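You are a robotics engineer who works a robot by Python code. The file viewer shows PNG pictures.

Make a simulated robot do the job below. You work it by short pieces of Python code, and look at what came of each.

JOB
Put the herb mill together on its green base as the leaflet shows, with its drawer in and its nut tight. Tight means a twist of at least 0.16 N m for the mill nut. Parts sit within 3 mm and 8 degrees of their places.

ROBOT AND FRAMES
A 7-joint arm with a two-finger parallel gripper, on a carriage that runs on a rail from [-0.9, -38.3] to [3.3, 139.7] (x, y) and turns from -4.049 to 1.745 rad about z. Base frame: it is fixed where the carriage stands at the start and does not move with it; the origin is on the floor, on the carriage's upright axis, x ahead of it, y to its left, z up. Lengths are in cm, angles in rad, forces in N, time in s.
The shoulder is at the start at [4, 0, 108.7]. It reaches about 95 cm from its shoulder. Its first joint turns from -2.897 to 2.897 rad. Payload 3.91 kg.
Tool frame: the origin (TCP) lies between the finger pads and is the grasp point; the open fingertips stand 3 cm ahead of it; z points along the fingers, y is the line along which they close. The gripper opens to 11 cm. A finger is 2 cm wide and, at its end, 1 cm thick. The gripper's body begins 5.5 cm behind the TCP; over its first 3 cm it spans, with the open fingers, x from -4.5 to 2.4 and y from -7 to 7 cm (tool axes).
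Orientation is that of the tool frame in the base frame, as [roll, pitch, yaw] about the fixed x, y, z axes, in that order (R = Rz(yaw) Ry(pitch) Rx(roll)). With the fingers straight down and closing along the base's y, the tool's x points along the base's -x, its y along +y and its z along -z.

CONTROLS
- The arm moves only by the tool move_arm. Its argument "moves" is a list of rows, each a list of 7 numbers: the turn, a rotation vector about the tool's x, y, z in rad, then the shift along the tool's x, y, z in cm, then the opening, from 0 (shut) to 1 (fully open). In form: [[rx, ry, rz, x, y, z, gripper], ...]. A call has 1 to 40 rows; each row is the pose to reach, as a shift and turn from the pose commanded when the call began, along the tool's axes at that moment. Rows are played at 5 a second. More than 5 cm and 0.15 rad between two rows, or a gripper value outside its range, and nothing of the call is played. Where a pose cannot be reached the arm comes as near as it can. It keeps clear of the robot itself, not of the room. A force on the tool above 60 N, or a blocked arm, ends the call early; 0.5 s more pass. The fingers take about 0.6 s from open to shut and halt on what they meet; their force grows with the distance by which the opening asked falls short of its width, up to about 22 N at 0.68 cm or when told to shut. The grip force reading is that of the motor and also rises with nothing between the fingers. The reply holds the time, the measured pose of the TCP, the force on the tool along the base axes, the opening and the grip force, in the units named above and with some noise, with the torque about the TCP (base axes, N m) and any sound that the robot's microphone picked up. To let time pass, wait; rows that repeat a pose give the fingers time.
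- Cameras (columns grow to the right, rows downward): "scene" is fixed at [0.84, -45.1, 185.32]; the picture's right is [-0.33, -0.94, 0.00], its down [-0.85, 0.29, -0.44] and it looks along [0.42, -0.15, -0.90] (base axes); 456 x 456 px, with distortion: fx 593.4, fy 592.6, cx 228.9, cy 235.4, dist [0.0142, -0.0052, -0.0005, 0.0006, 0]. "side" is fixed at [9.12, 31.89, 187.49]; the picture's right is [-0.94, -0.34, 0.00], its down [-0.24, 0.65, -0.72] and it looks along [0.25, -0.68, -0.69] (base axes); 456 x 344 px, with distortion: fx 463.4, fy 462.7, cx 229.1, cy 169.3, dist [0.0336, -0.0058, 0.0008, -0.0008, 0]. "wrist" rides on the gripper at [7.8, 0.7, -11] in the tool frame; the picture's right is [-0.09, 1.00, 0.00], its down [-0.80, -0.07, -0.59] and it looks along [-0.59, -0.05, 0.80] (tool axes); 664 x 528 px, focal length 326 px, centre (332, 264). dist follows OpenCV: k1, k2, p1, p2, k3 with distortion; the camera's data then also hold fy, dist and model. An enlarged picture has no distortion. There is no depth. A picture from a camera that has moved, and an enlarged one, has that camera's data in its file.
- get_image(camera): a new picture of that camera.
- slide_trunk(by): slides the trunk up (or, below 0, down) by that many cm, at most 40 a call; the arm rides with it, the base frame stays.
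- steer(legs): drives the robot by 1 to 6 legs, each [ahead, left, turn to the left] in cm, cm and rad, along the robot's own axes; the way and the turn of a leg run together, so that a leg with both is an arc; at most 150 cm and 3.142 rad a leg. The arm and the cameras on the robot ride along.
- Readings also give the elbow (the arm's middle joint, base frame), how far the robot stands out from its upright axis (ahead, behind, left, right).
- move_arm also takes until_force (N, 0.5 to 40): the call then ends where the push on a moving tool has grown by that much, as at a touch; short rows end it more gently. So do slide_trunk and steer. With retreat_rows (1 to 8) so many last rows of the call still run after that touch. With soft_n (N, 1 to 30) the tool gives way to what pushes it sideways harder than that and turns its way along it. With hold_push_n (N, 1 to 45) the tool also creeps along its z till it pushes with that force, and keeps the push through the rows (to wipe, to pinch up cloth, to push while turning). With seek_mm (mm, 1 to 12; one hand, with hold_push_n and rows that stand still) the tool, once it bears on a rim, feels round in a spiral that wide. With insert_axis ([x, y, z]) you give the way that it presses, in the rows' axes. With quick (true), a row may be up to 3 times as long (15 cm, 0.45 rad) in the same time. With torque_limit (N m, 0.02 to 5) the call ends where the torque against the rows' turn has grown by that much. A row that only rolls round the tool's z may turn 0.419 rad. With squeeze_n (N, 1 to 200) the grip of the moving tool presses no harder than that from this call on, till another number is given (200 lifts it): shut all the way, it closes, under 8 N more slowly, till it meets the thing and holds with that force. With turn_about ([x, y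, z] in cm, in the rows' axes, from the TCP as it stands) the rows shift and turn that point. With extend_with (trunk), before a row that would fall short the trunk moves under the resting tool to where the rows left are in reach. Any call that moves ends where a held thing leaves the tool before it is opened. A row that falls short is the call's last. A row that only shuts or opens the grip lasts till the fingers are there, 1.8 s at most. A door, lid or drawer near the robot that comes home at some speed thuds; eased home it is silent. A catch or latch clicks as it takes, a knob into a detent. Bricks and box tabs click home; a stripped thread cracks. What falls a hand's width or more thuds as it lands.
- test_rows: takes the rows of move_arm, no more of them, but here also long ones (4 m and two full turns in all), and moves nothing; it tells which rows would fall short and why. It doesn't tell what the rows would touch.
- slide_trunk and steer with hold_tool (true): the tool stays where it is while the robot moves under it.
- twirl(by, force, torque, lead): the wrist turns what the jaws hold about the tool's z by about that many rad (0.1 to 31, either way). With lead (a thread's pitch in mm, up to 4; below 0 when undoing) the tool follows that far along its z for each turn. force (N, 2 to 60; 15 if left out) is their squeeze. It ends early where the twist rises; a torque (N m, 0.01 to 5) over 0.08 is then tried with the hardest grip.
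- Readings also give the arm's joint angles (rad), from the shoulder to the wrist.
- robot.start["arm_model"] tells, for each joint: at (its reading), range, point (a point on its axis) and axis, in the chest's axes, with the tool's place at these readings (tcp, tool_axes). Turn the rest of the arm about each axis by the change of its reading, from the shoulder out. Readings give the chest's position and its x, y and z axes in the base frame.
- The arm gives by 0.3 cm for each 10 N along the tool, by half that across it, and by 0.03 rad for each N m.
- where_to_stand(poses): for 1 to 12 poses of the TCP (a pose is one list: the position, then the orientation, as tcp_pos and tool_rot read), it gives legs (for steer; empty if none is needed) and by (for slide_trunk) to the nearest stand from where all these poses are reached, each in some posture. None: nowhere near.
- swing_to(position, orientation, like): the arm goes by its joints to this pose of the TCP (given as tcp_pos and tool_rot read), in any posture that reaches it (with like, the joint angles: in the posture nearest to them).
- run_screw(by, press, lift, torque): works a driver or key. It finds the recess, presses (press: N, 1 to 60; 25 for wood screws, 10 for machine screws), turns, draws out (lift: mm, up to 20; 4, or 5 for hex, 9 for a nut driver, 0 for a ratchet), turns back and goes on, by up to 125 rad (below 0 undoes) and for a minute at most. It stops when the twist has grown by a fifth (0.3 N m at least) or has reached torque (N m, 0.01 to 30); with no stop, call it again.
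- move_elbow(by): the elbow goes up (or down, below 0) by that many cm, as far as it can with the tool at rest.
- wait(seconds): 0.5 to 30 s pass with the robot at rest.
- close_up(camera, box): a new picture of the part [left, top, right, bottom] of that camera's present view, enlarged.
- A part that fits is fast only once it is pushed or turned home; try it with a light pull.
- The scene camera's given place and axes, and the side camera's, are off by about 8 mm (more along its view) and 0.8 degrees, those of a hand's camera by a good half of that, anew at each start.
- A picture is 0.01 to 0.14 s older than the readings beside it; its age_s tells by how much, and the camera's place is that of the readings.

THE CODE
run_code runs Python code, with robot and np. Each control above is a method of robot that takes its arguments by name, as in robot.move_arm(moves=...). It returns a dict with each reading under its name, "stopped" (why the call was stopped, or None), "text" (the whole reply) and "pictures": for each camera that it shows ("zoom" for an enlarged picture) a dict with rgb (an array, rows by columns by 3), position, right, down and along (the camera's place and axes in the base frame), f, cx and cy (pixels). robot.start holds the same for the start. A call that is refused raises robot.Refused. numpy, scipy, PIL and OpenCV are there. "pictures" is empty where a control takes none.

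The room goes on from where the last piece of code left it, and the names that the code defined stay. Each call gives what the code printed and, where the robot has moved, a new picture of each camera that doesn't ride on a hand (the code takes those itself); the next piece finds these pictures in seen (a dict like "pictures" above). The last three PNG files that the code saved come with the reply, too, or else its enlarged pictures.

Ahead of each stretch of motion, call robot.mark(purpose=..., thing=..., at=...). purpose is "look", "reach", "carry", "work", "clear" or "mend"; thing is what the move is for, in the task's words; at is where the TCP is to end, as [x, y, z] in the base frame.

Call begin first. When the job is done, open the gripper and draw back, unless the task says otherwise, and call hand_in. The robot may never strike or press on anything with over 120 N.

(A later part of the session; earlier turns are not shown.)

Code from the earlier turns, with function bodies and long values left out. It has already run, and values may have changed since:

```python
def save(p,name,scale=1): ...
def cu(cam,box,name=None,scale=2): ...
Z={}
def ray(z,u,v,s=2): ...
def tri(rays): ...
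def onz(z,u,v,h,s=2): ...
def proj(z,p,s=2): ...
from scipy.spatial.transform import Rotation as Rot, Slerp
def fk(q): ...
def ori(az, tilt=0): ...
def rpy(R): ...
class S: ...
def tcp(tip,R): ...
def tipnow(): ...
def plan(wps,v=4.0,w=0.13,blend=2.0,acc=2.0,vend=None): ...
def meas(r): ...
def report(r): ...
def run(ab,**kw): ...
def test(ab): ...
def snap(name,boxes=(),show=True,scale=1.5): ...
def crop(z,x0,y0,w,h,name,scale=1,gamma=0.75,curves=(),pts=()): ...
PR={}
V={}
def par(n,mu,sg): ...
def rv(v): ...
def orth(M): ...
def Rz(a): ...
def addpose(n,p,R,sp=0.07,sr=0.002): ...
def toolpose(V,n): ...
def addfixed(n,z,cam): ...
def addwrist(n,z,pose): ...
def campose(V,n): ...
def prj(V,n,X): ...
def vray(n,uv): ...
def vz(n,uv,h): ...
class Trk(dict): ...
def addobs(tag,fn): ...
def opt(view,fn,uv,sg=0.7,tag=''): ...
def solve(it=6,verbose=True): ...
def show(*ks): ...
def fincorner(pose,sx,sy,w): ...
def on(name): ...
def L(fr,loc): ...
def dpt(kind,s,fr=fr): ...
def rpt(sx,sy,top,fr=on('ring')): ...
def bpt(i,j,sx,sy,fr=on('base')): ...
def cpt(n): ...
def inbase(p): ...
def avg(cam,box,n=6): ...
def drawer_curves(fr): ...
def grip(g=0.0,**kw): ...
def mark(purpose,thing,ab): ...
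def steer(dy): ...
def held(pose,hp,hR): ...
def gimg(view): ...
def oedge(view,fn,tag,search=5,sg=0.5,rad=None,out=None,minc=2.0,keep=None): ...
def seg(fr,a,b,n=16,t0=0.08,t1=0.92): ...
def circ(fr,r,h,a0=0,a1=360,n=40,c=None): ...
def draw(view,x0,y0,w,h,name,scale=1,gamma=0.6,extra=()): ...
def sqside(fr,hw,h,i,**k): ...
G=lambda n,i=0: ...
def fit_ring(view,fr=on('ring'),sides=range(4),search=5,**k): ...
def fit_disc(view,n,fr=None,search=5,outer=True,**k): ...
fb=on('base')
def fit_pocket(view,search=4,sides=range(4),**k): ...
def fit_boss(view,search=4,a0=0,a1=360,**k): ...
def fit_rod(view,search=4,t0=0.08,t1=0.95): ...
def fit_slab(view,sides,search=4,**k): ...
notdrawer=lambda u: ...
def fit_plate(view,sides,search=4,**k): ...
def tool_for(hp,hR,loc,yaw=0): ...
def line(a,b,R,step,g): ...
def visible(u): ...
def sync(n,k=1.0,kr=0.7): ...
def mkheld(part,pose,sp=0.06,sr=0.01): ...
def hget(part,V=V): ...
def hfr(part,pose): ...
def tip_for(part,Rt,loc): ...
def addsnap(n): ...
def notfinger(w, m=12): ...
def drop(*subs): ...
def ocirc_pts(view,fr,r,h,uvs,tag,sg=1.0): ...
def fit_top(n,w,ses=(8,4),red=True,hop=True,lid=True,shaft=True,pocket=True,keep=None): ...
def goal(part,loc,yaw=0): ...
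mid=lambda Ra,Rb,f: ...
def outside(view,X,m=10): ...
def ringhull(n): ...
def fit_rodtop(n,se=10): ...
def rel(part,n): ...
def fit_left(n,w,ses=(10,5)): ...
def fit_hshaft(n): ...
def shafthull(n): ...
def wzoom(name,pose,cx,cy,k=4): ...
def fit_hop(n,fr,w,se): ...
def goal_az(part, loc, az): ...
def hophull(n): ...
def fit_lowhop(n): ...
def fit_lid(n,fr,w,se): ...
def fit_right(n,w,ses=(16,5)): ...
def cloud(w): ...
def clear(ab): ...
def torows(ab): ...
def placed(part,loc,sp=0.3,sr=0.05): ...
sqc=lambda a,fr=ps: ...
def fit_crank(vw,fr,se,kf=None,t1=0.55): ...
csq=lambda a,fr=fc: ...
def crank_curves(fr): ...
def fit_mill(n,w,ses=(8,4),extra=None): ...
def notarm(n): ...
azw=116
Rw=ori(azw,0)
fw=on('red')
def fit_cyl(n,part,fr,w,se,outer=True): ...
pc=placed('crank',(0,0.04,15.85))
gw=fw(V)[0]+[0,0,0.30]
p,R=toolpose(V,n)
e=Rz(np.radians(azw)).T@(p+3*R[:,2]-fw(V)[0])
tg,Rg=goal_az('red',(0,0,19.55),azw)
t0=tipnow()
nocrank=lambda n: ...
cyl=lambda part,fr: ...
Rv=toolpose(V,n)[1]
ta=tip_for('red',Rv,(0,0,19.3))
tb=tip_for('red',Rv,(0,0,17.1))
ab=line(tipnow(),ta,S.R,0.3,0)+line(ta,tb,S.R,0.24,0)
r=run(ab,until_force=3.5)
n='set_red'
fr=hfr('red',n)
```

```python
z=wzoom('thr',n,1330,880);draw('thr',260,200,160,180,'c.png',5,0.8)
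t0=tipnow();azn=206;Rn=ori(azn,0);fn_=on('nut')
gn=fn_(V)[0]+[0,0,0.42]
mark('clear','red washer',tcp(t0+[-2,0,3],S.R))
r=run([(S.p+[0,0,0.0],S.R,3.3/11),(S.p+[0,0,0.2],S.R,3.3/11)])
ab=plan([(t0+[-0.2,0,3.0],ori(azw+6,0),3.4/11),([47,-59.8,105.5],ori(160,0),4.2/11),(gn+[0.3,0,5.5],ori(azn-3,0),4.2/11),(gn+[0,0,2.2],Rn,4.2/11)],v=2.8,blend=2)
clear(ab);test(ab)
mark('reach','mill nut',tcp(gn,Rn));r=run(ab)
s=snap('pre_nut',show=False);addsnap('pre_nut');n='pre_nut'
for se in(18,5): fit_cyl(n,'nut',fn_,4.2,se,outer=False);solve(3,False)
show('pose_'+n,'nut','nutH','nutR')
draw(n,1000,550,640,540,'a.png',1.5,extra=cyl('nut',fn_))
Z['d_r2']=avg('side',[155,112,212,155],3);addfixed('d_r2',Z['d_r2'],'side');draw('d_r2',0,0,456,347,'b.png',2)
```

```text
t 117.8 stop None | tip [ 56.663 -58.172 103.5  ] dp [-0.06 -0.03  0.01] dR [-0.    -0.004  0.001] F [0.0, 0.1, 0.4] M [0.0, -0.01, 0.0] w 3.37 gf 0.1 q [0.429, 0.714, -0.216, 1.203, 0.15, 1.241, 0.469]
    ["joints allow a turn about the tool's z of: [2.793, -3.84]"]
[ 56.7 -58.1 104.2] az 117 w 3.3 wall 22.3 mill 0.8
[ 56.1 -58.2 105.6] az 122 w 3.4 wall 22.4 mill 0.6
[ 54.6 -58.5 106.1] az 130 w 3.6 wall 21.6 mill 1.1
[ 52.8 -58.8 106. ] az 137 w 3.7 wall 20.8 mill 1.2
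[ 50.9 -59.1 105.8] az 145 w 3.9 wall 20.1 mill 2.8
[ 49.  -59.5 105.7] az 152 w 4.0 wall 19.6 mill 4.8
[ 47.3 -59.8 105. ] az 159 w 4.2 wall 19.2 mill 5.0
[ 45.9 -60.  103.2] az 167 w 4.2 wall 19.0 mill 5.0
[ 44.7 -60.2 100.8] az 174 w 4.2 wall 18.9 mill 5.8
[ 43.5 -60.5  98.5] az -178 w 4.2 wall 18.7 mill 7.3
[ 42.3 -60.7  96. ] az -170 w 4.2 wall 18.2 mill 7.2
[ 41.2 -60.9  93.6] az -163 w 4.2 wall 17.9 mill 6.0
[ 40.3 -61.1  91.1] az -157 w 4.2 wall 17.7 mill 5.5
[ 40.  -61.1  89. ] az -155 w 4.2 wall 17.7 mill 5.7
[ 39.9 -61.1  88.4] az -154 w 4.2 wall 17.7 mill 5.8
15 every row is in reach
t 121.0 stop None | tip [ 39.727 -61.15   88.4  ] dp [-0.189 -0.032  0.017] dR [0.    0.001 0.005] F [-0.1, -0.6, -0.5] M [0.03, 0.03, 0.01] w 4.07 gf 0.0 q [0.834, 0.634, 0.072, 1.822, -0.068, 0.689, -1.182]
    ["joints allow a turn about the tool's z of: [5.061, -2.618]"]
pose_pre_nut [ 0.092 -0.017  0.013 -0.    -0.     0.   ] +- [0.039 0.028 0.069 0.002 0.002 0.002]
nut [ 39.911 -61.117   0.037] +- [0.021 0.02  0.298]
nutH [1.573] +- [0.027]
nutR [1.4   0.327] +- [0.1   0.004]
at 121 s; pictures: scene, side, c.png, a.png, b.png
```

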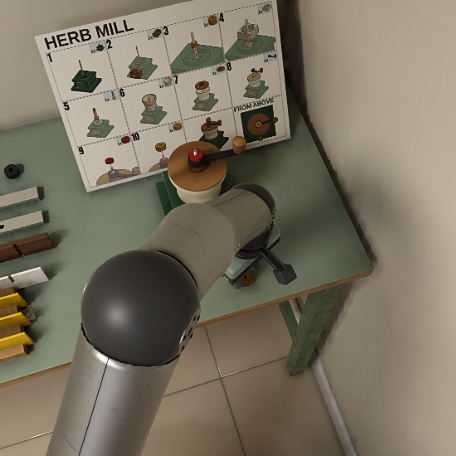

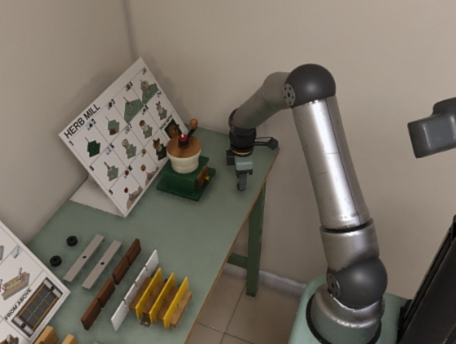

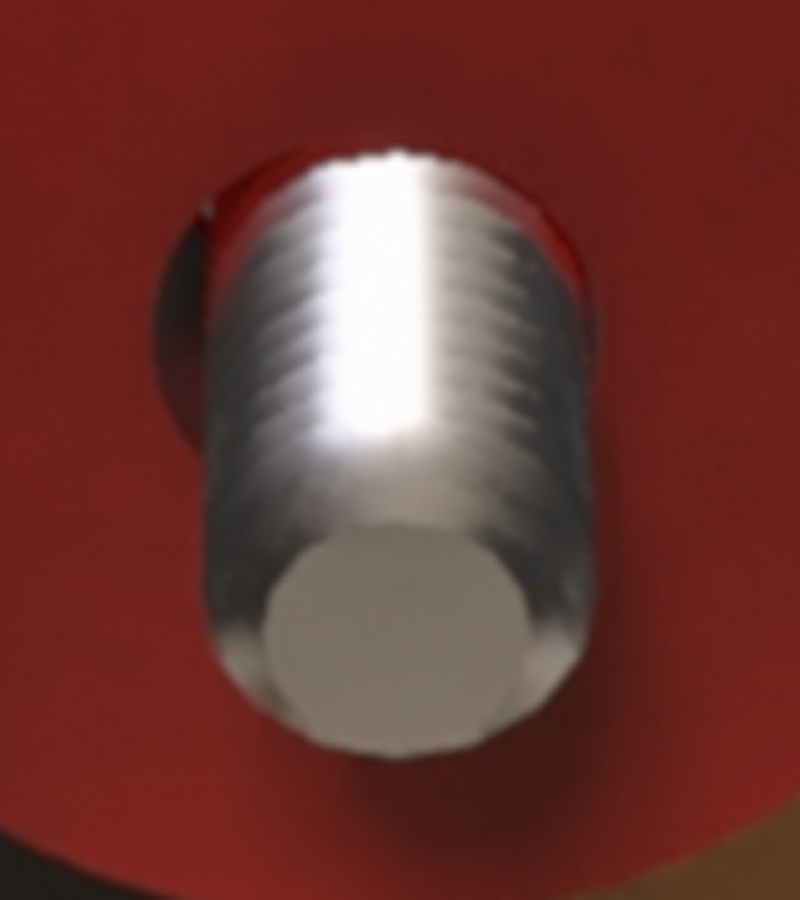

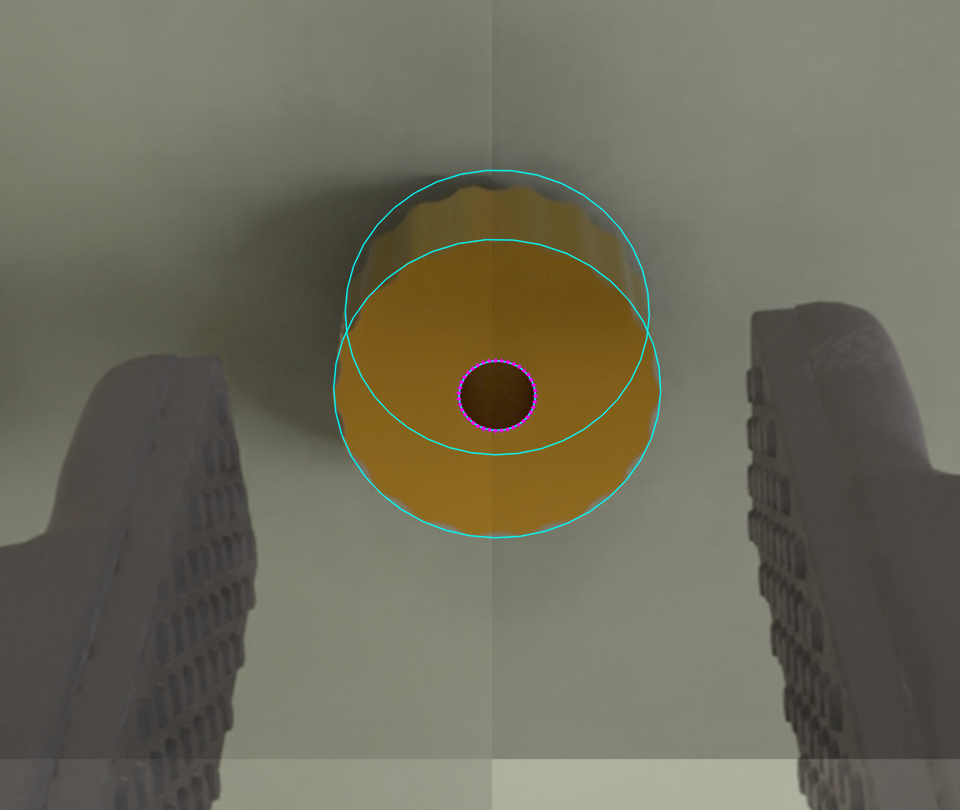

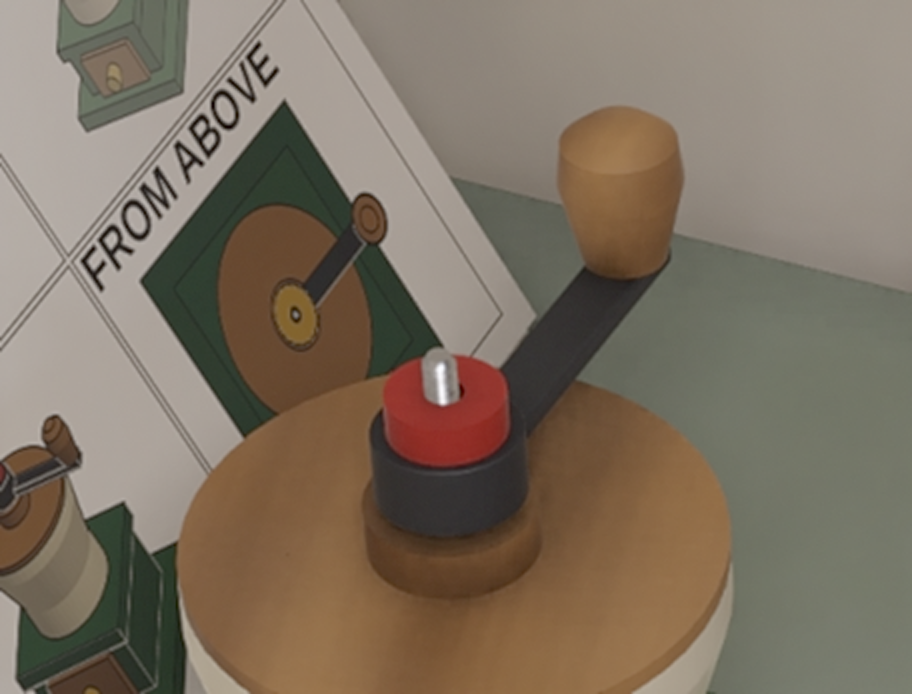

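```python
sync(n,1.0,0.5)
gn=fn_(V)[0]+[0,0,0.5]
ab=plan([(gn,Rn,3.7/11)],v=0.8,blend=1.5);r=run(ab,until_force=5)
s=snap('at_nut',show=False);addsnap('at_nut');n='at_nut'
par('nutM',1.37,0.05)
def fit_nut(n,fr,w,se):
    fit_cyl(n,'nut',fr,w,se,outer=False);p,R=fr(V);d=R.T@(campose(V,n)[0]-p);a=np.degrees(np.arctan2(d[1],d[0]))
    oedge(n,circ(fr,G('nutM'),G('nutH'),a+85,a+275,80),'nuto',6 if n[1]!='_' else 3,sg=1.5 if n[1]!='_' else 0.8,keep=notfinger(w,6) if n[1]!='_' else None)
for vw in('s_nut','d_crank','lift_drawer','pre_nut'): fit_nut(vw,fn_,4.2,3)
for se in(18,5): fit_nut(n,fn_,3.7,se);solve(3,False)
p,R=toolpose(V,n);e=Rz(np.radians(azn)).T@(p+3*R[:,2]-fn_(V)[0]);print('tip in nut frame',e,Rot.from_matrix(R@Rn.T).as_rotvec());show('nutH','nutM','pose_'+n)
draw(n,1000,650,640,540,'a.png',1.5)
```

```text
sync pre_nut [-0.053 -0.05  -0.027] [-0.001  0.001  0.004]
t 122.4 stop None | tip [ 40.057 -61.1    86.27 ] dp [0.149 0.017 0.009] dR [0.    0.001 0.003] F [-0.1, -0.1, -0.9] M [0.02, -0.02, 0.02] w 3.75 gf 0.0 q [0.827, 0.674, 0.068, 1.822, -0.072, 0.649, -1.175]
    ["joints allow a turn about the tool's z of: [5.061, -2.618]"]
tip in nut frame [-0.09   0.039  0.477] [-0.001  0.001  0.003]
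nutH [1.566] +- [0.025]
nutM [1.376] +- [0.019]
pose_at_nut [-0.004 -0.005 -0.014  0.     0.    -0.   ] +- [0.04  0.026 0.064 0.002 0.002 0.002]
at 122 s; pictures: scene, side, a.png
```

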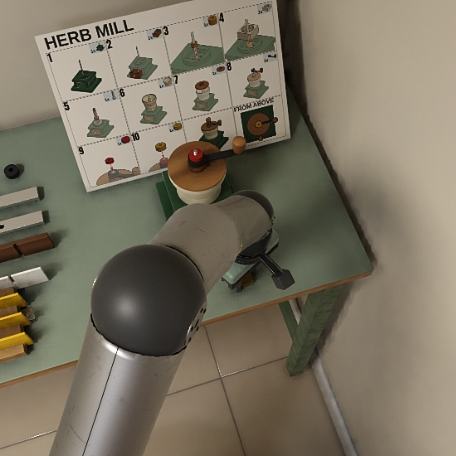

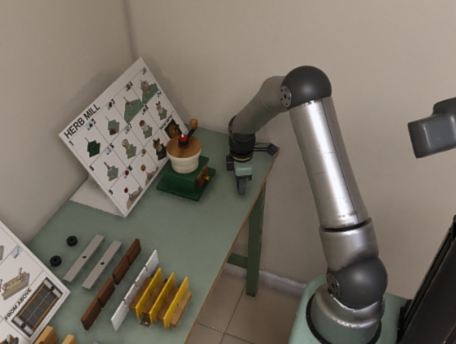

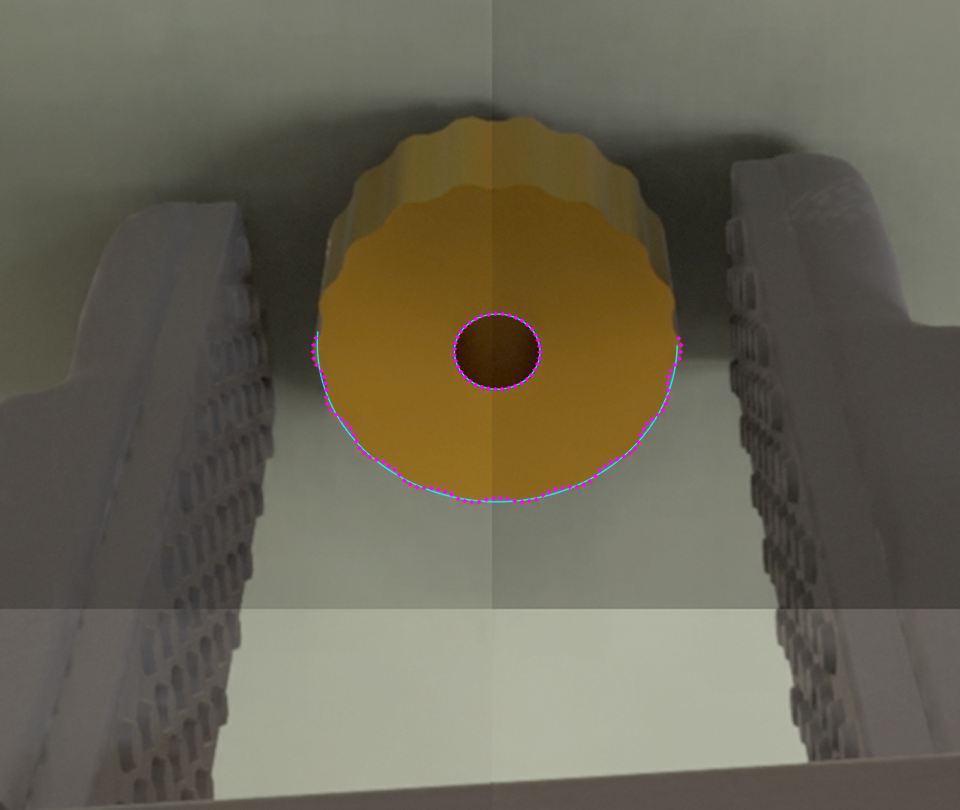

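```python
r=grip();assert 2.4<r['grip_width']<2.95
mkheld('nut','at_nut');sync('at_nut',0.5,0.5)
azt=290
tg,Rg=goal_az('nut',(0,0,19.5),azt);t0=tipnow()
ab=plan([(t0+[0,0,5],ori(azn+8,0),0),([47,-60,tg[2]+0.5],ori(258,0),0),(tg+[0,0,2.0],Rg,0),(tg,Rg,0)],v=2.8,blend=2)
clear(ab);test(ab)
mark('carry','mill nut',ab);r=run(ab)
s=snap('over_nut',show=False);addsnap('over_nut');n='over_nut';fr=hfr('nut',n)
for se in(10,4): fit_nut(n,fr,2.7,se);solve(3,False)
V['p_crank'][3:]=Rot.from_matrix(rv([0.085,0,0])@Rz(-np.pi/2)).as_rotvec();PR['p_crank'][0][3:]=V['p_crank'][3:]
fit_mill(n,2.7,(14,6,4),extra=nocrank(n));rel('nut',n);show('pose_'+n,'h_nut');print(hget('nut')[0])
draw(n,900,200,850,900,'a.png',1.0,0.5,extra=[circ(fb,G('rodF'),G('baseD',7))(V)])
Z['d_on']=avg('side',[155,108,212,151],3);addfixed('d_on',Z['d_on'],'side');draw('d_on',0,0,456,347,'b.png',2,extra=cyl('nut',fr)[:2])
Z['s_on']=avg('scene',[160,112,236,188],3);addfixed('s_on',Z['s_on'],'scene');draw('s_on',0,0,456,456,'c.png',2,extra=cyl('nut',fr)[:2])
```

```text
t 123.0 stop None | tip [ 40.037 -61.09   86.21 ] dp [ 0.129  0.027 -0.051] dR [0.    0.001 0.003] F [0.7, 0.5, 0.6] M [0.0, 0.0, -0.01] w 2.69 gf 22.5 q [0.827, 0.672, 0.068, 1.822, -0.072, 0.649, -1.175]
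    ['mean force: [0.02, -0.14, -0.13]', "joints allow a turn about the tool's z of: [5.061, -2.618]"]
sync at_nut [ 0.099  0.003 -0.022] [-0.001  0.001  0.003]
[ 40.  -61.1  86.9] az -153 w 0.0 wall 17.8 mill 5.7
[ 40.  -61.1  88.9] az -150 w 0.0 wall 17.8 mill 5.7
[ 40.4 -61.1  91.6] az -144 w 0.0 wall 18.1 mill 5.7
[ 41.3 -60.9  94.1] az -138 w 0.0 wall 17.4 mill 6.2
[ 42.5 -60.7  96.6] az -130 w 0.0 wall 16.9 mill 6.1
[ 43.6 -60.5  99.1] az -123 w 0.0 wall 16.4 mill 6.8
[ 44.8 -60.3 101.6] az -116 w 0.0 wall 16.1 mill 5.8
[ 46.  -60.2 104.1] az -108 w 0.0 wall 16.0 mill 5.7
[ 47.5 -59.9 105.9] az -101 w 0.0 wall 16.1 mill 6.1
[ 49.6 -59.5 106.6] az -94 w 0.0 wall 16.6 mill 5.6
[ 51.8 -59.1 107. ] az -86 w 0.0 wall 16.9 mill 3.7
[ 54.1 -58.6 107.3] az -79 w 0.0 wall 17.3 mill 2.5
[ 56.  -58.3 107.2] az -73 w 0.0 wall 17.8 mill 2.1
[ 56.8 -58.1 106.3] az -70 w 0.0 wall 18.0 mill 1.3
[ 56.9 -58.1 105.7] az -70 w 0.0 wall 18.0 mill 0.7
15 every row is in reach
t 126.5 stop None | tip [ 57.026 -57.874 105.67 ] dp [ 0.137  0.201 -0.069] dR [ 0.003 -0.005 -0.002] F [-0.5, -0.2, 0.0] M [-0.01, 0.03, -0.02] w 2.69 gf 21.7 q [0.785, 0.724, 0.428, 1.162, -0.286, 1.311, -2.3]
    ["joints allow a turn about the tool's z of: [5.76, -0.873]"]
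nut [ 0.146  0.108 19.498] [-0.002 -0.005  1.449]
pose_over_nut [-0.029 -0.04   0.028 -0.002 -0.002 -0.   ] +- [0.024 0.028 0.034 0.001 0.001 0.002]
h_nut [ 0.01  -0.039 -0.     0.001 -0.001 -0.   ] +- [0.027 0.019 0.029 0.009 0.009 0.03 ]
[ 0.099 -0.     3.477]
at 126 s; pictures: scene, side, a.png, b.png, c.png
```

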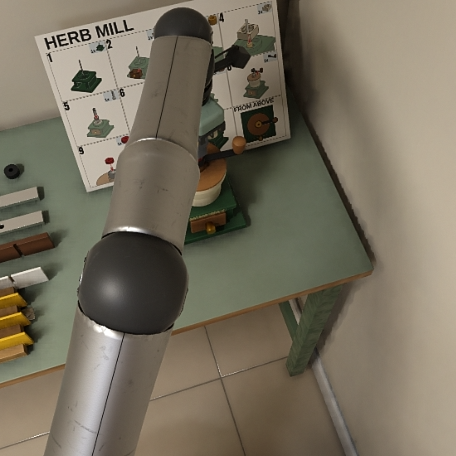

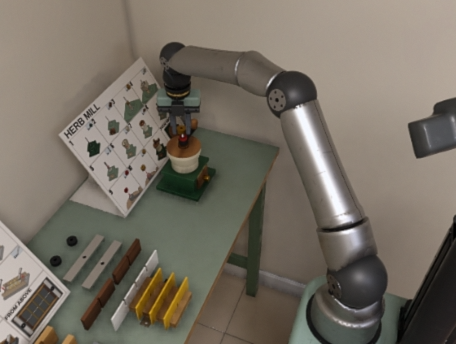

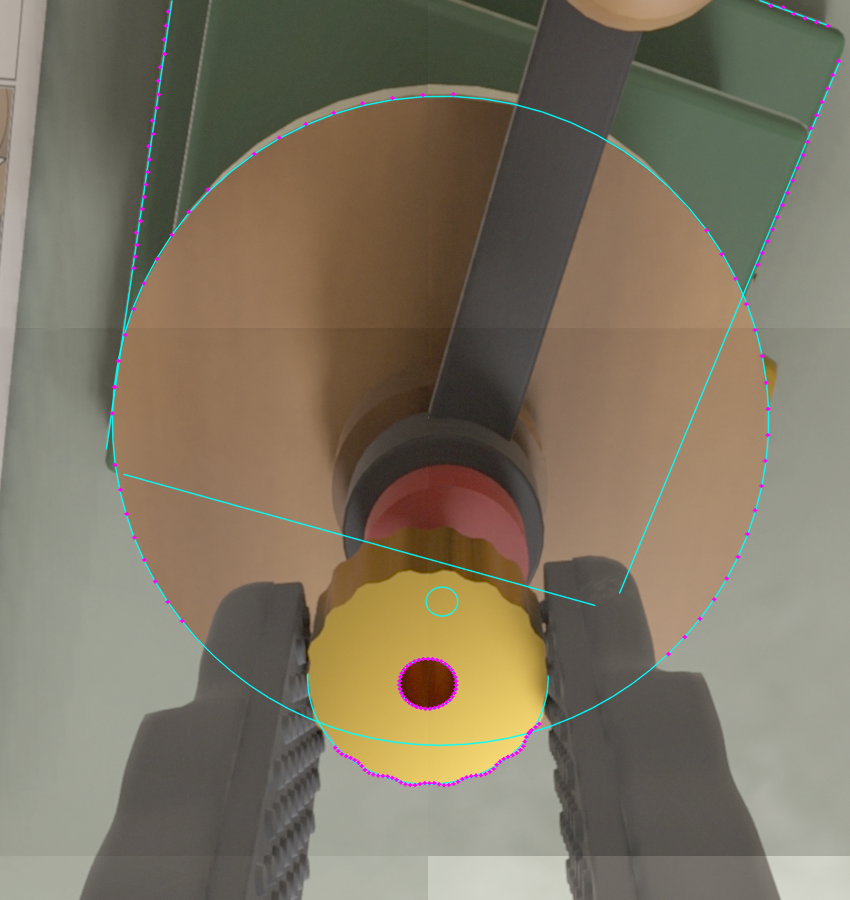

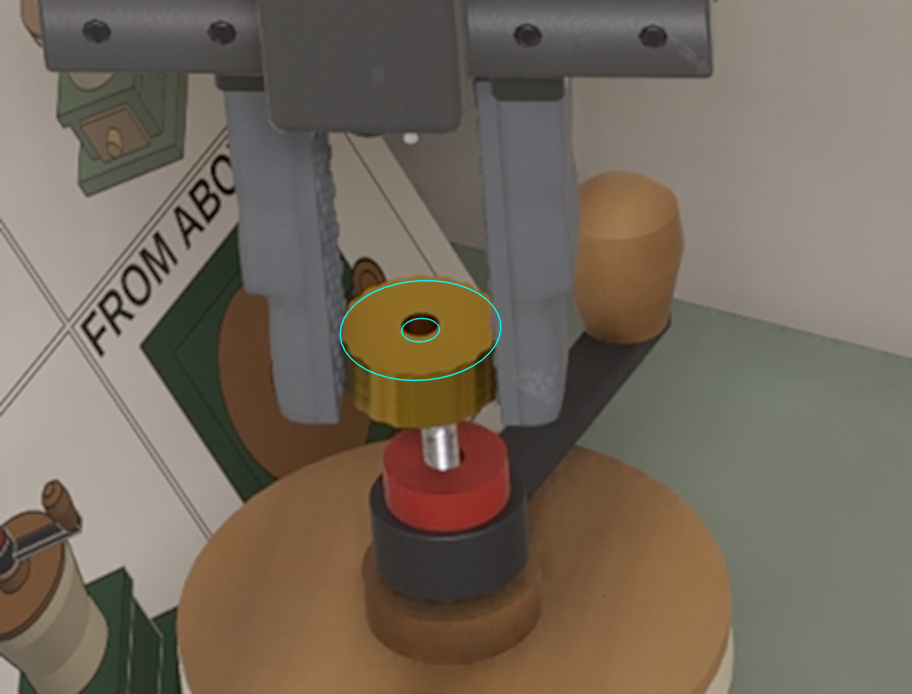

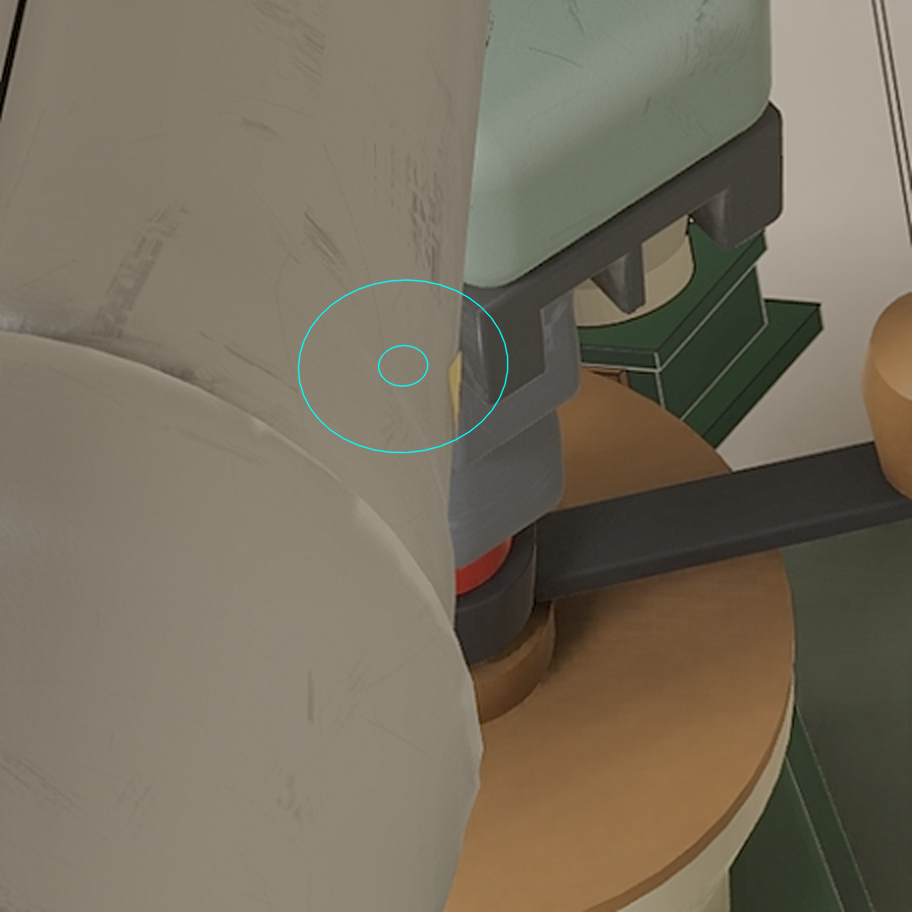

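```python
def fit_nut_side(vw,fr):
    for se in(3,2):
        oedge(vw,circ(fr,G('nutR',1),G('nutH')),'nuti',se);oedge(vw,circ(fr,G('nutM'),G('nutH'),-110,-10,30),'nuto',3,sg=0.8);solve(3,False)
fit_nut_side('d_on',fr);rel('nut',n)
sync(n,1.0,0.0);Rv=toolpose(V,n)[1]
ta=tip_for('nut',Rv,(0,0,19.25))
ab=line(tipnow(),ta,S.R,0.2,0);r=run(ab,until_force=3)
def look_nut(n,w=2.7):
    s=snap(n,show=False);addsnap(n);fr=hfr('nut',n)
    fit_nut(n,fr,w,5);fit_mill(n,w,(14,6,4),extra=nocrank(n))
    Z['d_'+n]=avg('side',[155,108,212,151],3);addfixed('d_'+n,Z['d_'+n],'side');fit_nut_side('d_'+n,fr);rel('nut',n)
    draw(n,1000,600,640,540,'a.png',1.5,0.5);draw('d_'+n,0,0,456,347,'b.png',2)
    return inbase(fr(V)[0])
n='low_nut';e=look_nut(n)
```

```text
nut [ 0.16   0.068 19.557] [-0.002 -0.006  1.449]
sync over_nut [0.112 0.09  0.023] [ 0.001 -0.006 -0.002]
t 127.4 stop None | tip [ 56.76  -58.136 105.57 ] dp [-0.074 -0.085  0.115] dR [ 0.002 -0.003 -0.002] F [0.3, 0.3, -0.6] M [0.01, 0.02, 0.0] w 2.69 gf 22.6 q [0.791, 0.723, 0.426, 1.171, -0.286, 1.302, -2.302]
    ["joints allow a turn about the tool's z of: [5.934, -0.873]"]
nut [-0.071 -0.075 19.25 ] [ 0.003 -0.003  1.447]
at 127 s; pictures: scene, side, a.png, b.png
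```

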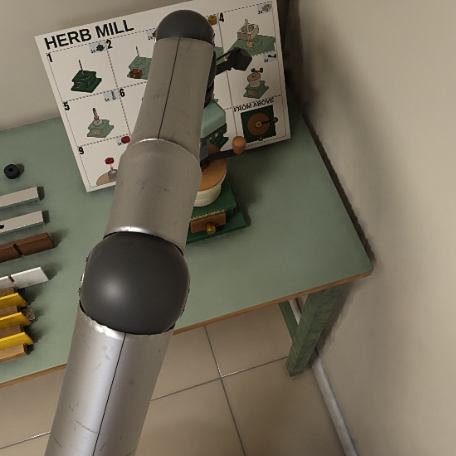

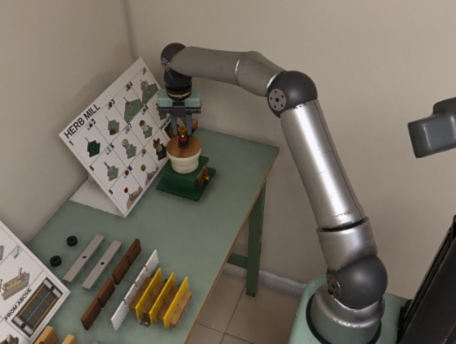

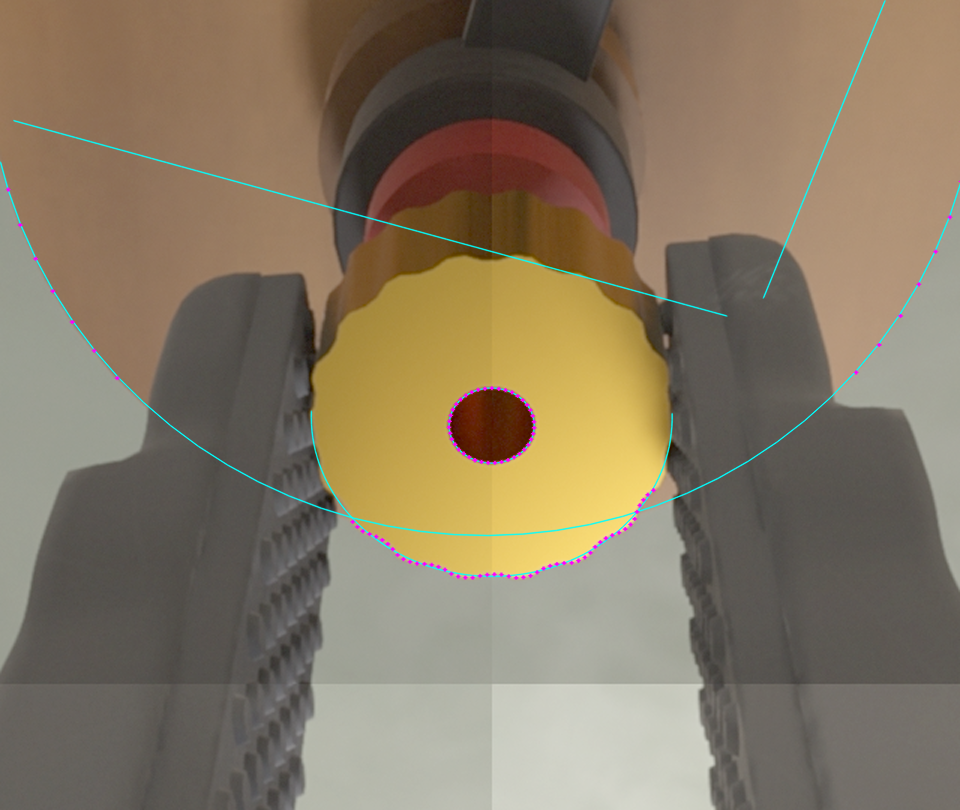

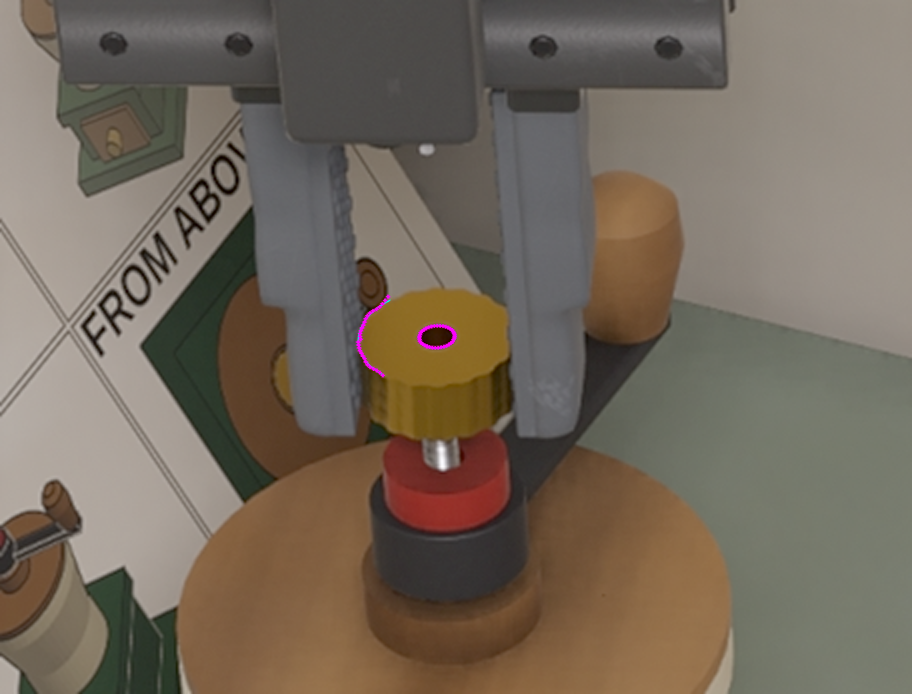

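```python
sync(n,0.7,0.0);Rv=toolpose(V,n)[1]
ta=tip_for('nut',Rv,(0,0,19.15));tb=tip_for('nut',Rv,(0,0,18.2))
ab=line(tipnow(),ta,S.R,0.2,0)+line(ta,tb,S.R,0.12,0);r=run(ab,until_force=3)
n='touch_nut';e=look_nut(n)
```

```text
sync low_nut [-0.07  -0.071 -0.002] [ 0.002 -0.002 -0.004]
t 129.1 stop stopped in row 6: the force on the tool changed by as much as was asked; the commanded pose now lies on the row's line, as far along as the tool got | tip [ 56.802 -58.089 104.89 ] dp [0. 0. 0.] dR [ 0.001  0.    -0.004] F [-0.2, -1.1, -0.1] M [-0.03, 0.04, -0.02] w 2.69 gf 22.4 q [0.789, 0.728, 0.424, 1.182, -0.288, 1.29, -2.299]
    ["joints allow a turn about the tool's z of: [5.934, -0.873]", "stopped in row 6: the force on the tool changed by as much as was asked; the commanded pose now lies on the row's line, as far along as the tool got"]
nut [-0.01   0.022 18.611] [ 0.003 -0.003  1.447]
at 129 s; pictures: scene, side, a.png, b.png
```

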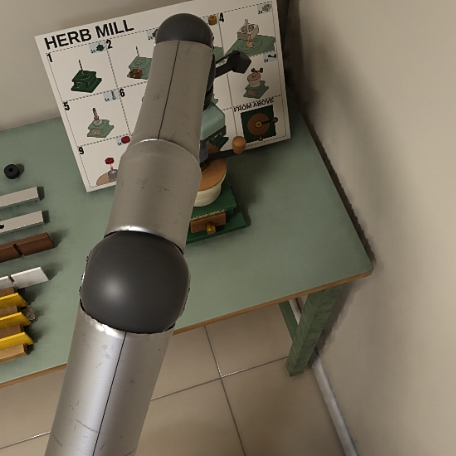

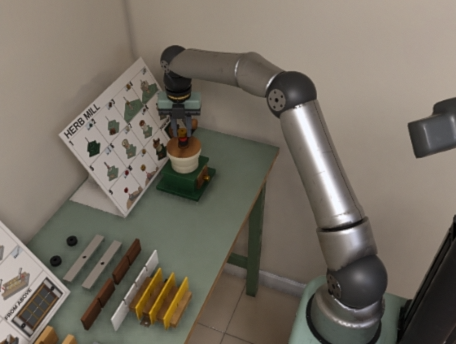

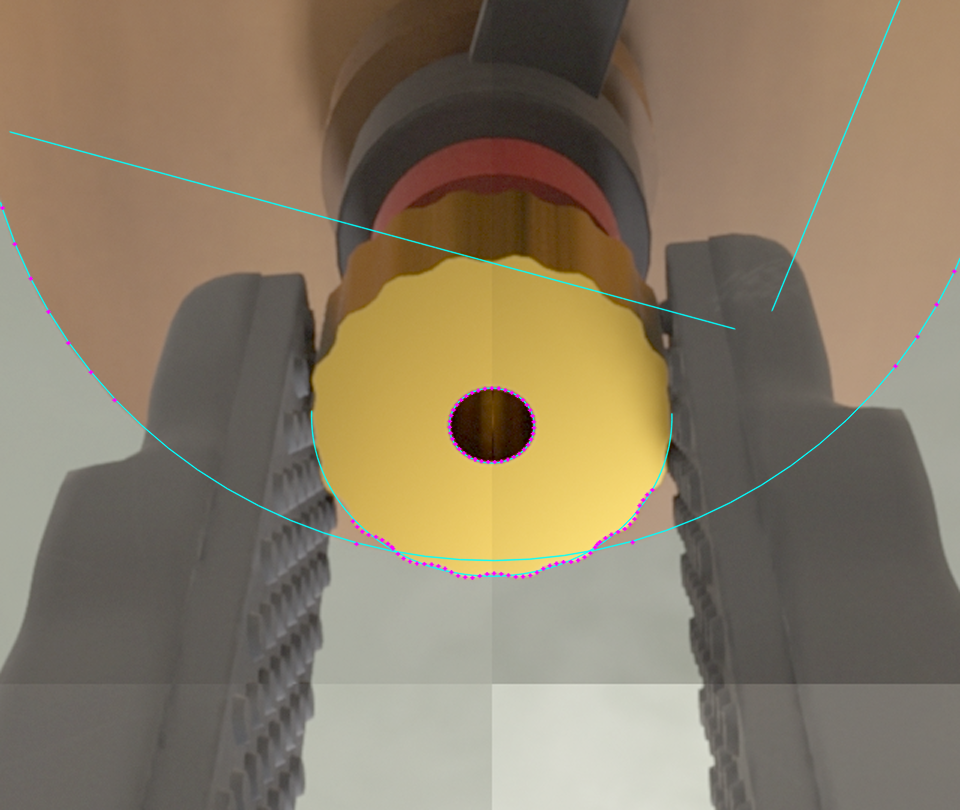

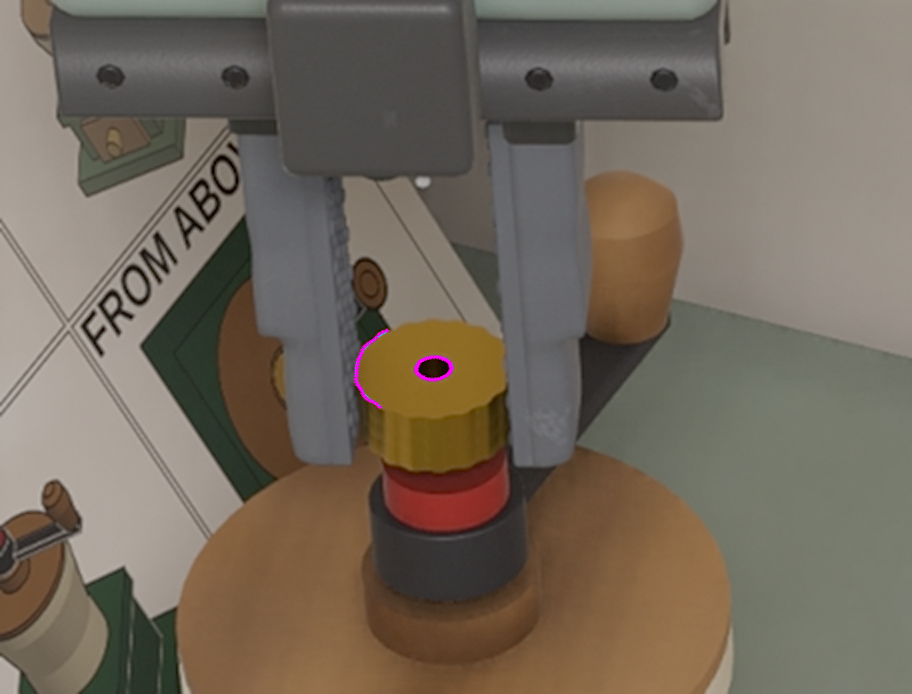

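```python
hp=hget('nut')[0];print(hp)
robot.mark(purpose='work',thing='mill nut',at=[56.9,-58.2,107.4])
ang=np.r_[0.12,0.36,np.arange(0.72,5.2,0.36),5.3,5.45]
def after(r):
    S.p,S.R=meas(r);S.last=r;report(r);print('az',np.degrees(np.arctan2(S.R[1,0],S.R[0,0])),'z axis',S.R[:,2])
r=robot.move_arm(moves=[[0,0,float(a),0,0,0,0] for a in ang],hold_push_n=3,torque_limit=0.15,turn_about=[float(hp[0]),float(hp[1]),0.0])
after(r)
n='turn1';e=look_nut(n)
```

```text
[0.127 0.002 3.449]
t 133.0 stop None | tip [ 56.658 -58.164 104.73 ] dp [0. 0. 0.] dR [0. 0. 0.] F [-2.7, -0.2, 0.2] M [0.04, -0.01, 0.0] w 2.69 gf 22.1 q [0.173, 0.792, -0.712, 1.183, 0.499, 1.337, 2.691]
    ["joints allow a turn about the tool's z of: [0.349, -6.283]"]
az -22.746424466693682 z axis [-0.001 -0.001 -1.   ]
nut [-0.021  0.015 18.52 ] [0.003 0.003 2.279]
at 133 s; pictures: scene, side, a.png, b.png
```

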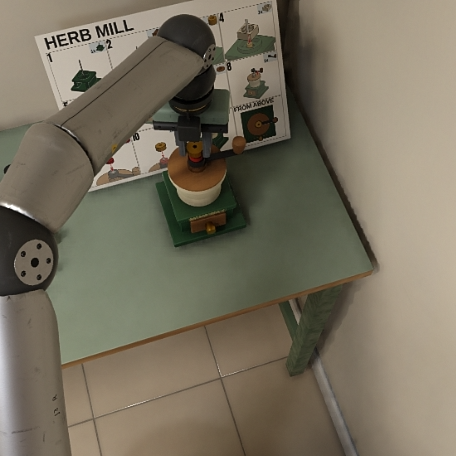

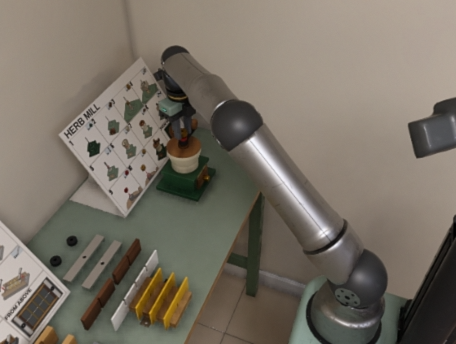

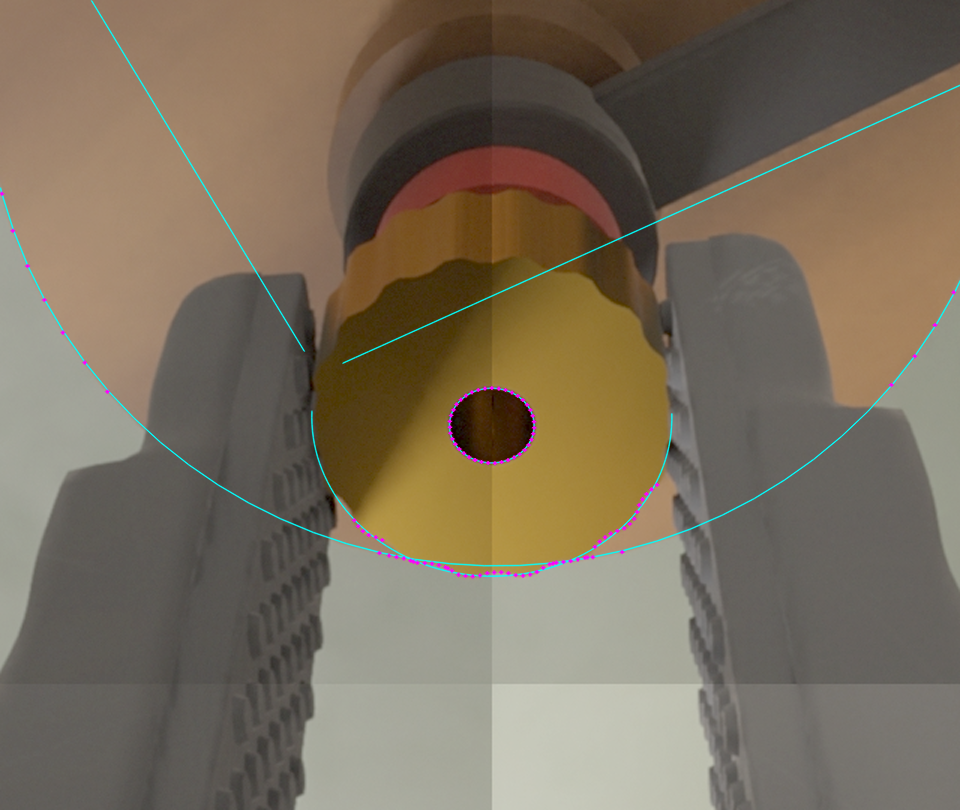

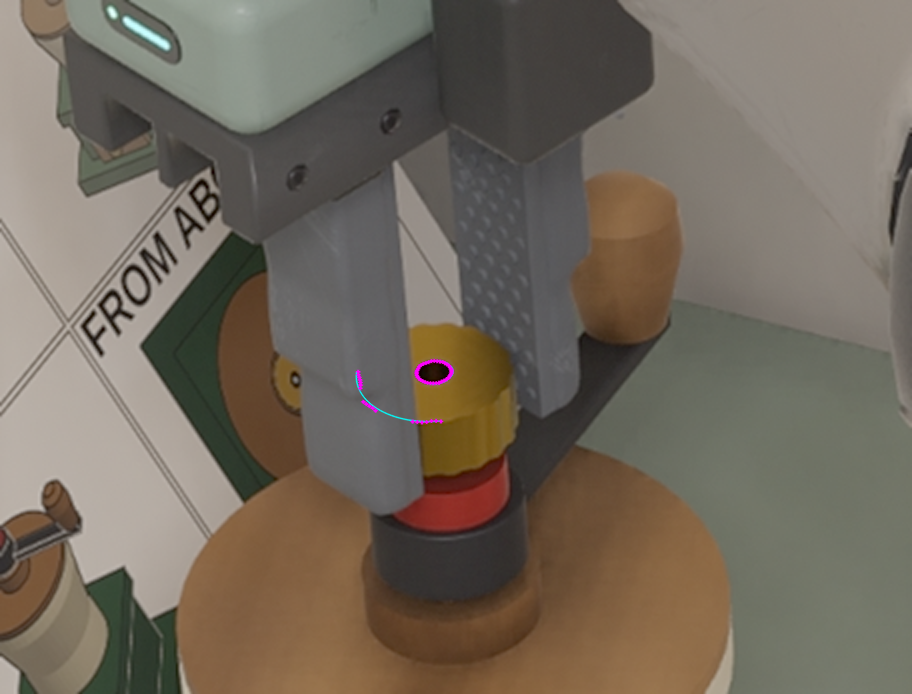

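```python
drop('d_turn1:nuto')
g=3.6/11
rows=[[0,0,0,0.0,0,0,g],[0,0,-0.12,0.11,0,0,g]]+[[0,0,float(-a),0.11,0,0,g] for a in(0.45,0.85,1.25,1.65,2.05,2.3,2.42)]
r=robot.move_arm(moves=rows);after(r);S.g=g
n='back1';s=snap(n,show=False);addsnap(n)
pn=placed('nut',(0,0,18.5),0.3);PR['p_nut'][1][:2]=0.03
fit_mill(n,3.6,(14,6,4),extra=nocrank(n))
for se in(10,4): fit_nut(n,pn,3.6,se);solve(3,False)
Z['d_'+n]=avg('side',[155,108,212,151],3);addfixed('d_'+n,Z['d_'+n],'side');fit_nut_side('d_'+n,pn);show('p_nut')
p,R=toolpose(V,n);print('tip',inbase(p+3*R[:,2]),R[:,2])
draw(n,1000,600,640,540,'a.png',1.5,0.5);draw('d_'+n,0,0,456,347,'b.png',2)
```

```text
t 135.4 stop None | tip [ 56.956 -58.112 104.73 ] dp [0. 0. 0.] dR [0. 0. 0.] F [-0.8, -0.3, 0.0] M [0.01, 0.0, -0.03] w 3.63 gf 0.0 q [0.431, 0.703, -0.213, 1.183, 0.143, 1.262, 0.471]
    ["joints allow a turn about the tool's z of: [2.793, -3.84]"]
az 116.42502397058328 z axis [ 0.005 -0.007 -1.   ]
p_nut [ 0.005 -0.004 18.501  0.005  0.003  0.   ] +- [0.022 0.025 0.035 0.012 0.014 0.05 ]
tip [ 0.046  0.048 18.847] [ 0.005 -0.007 -1.   ]
at 135 s; pictures: scene, side, a.png, b.png
```

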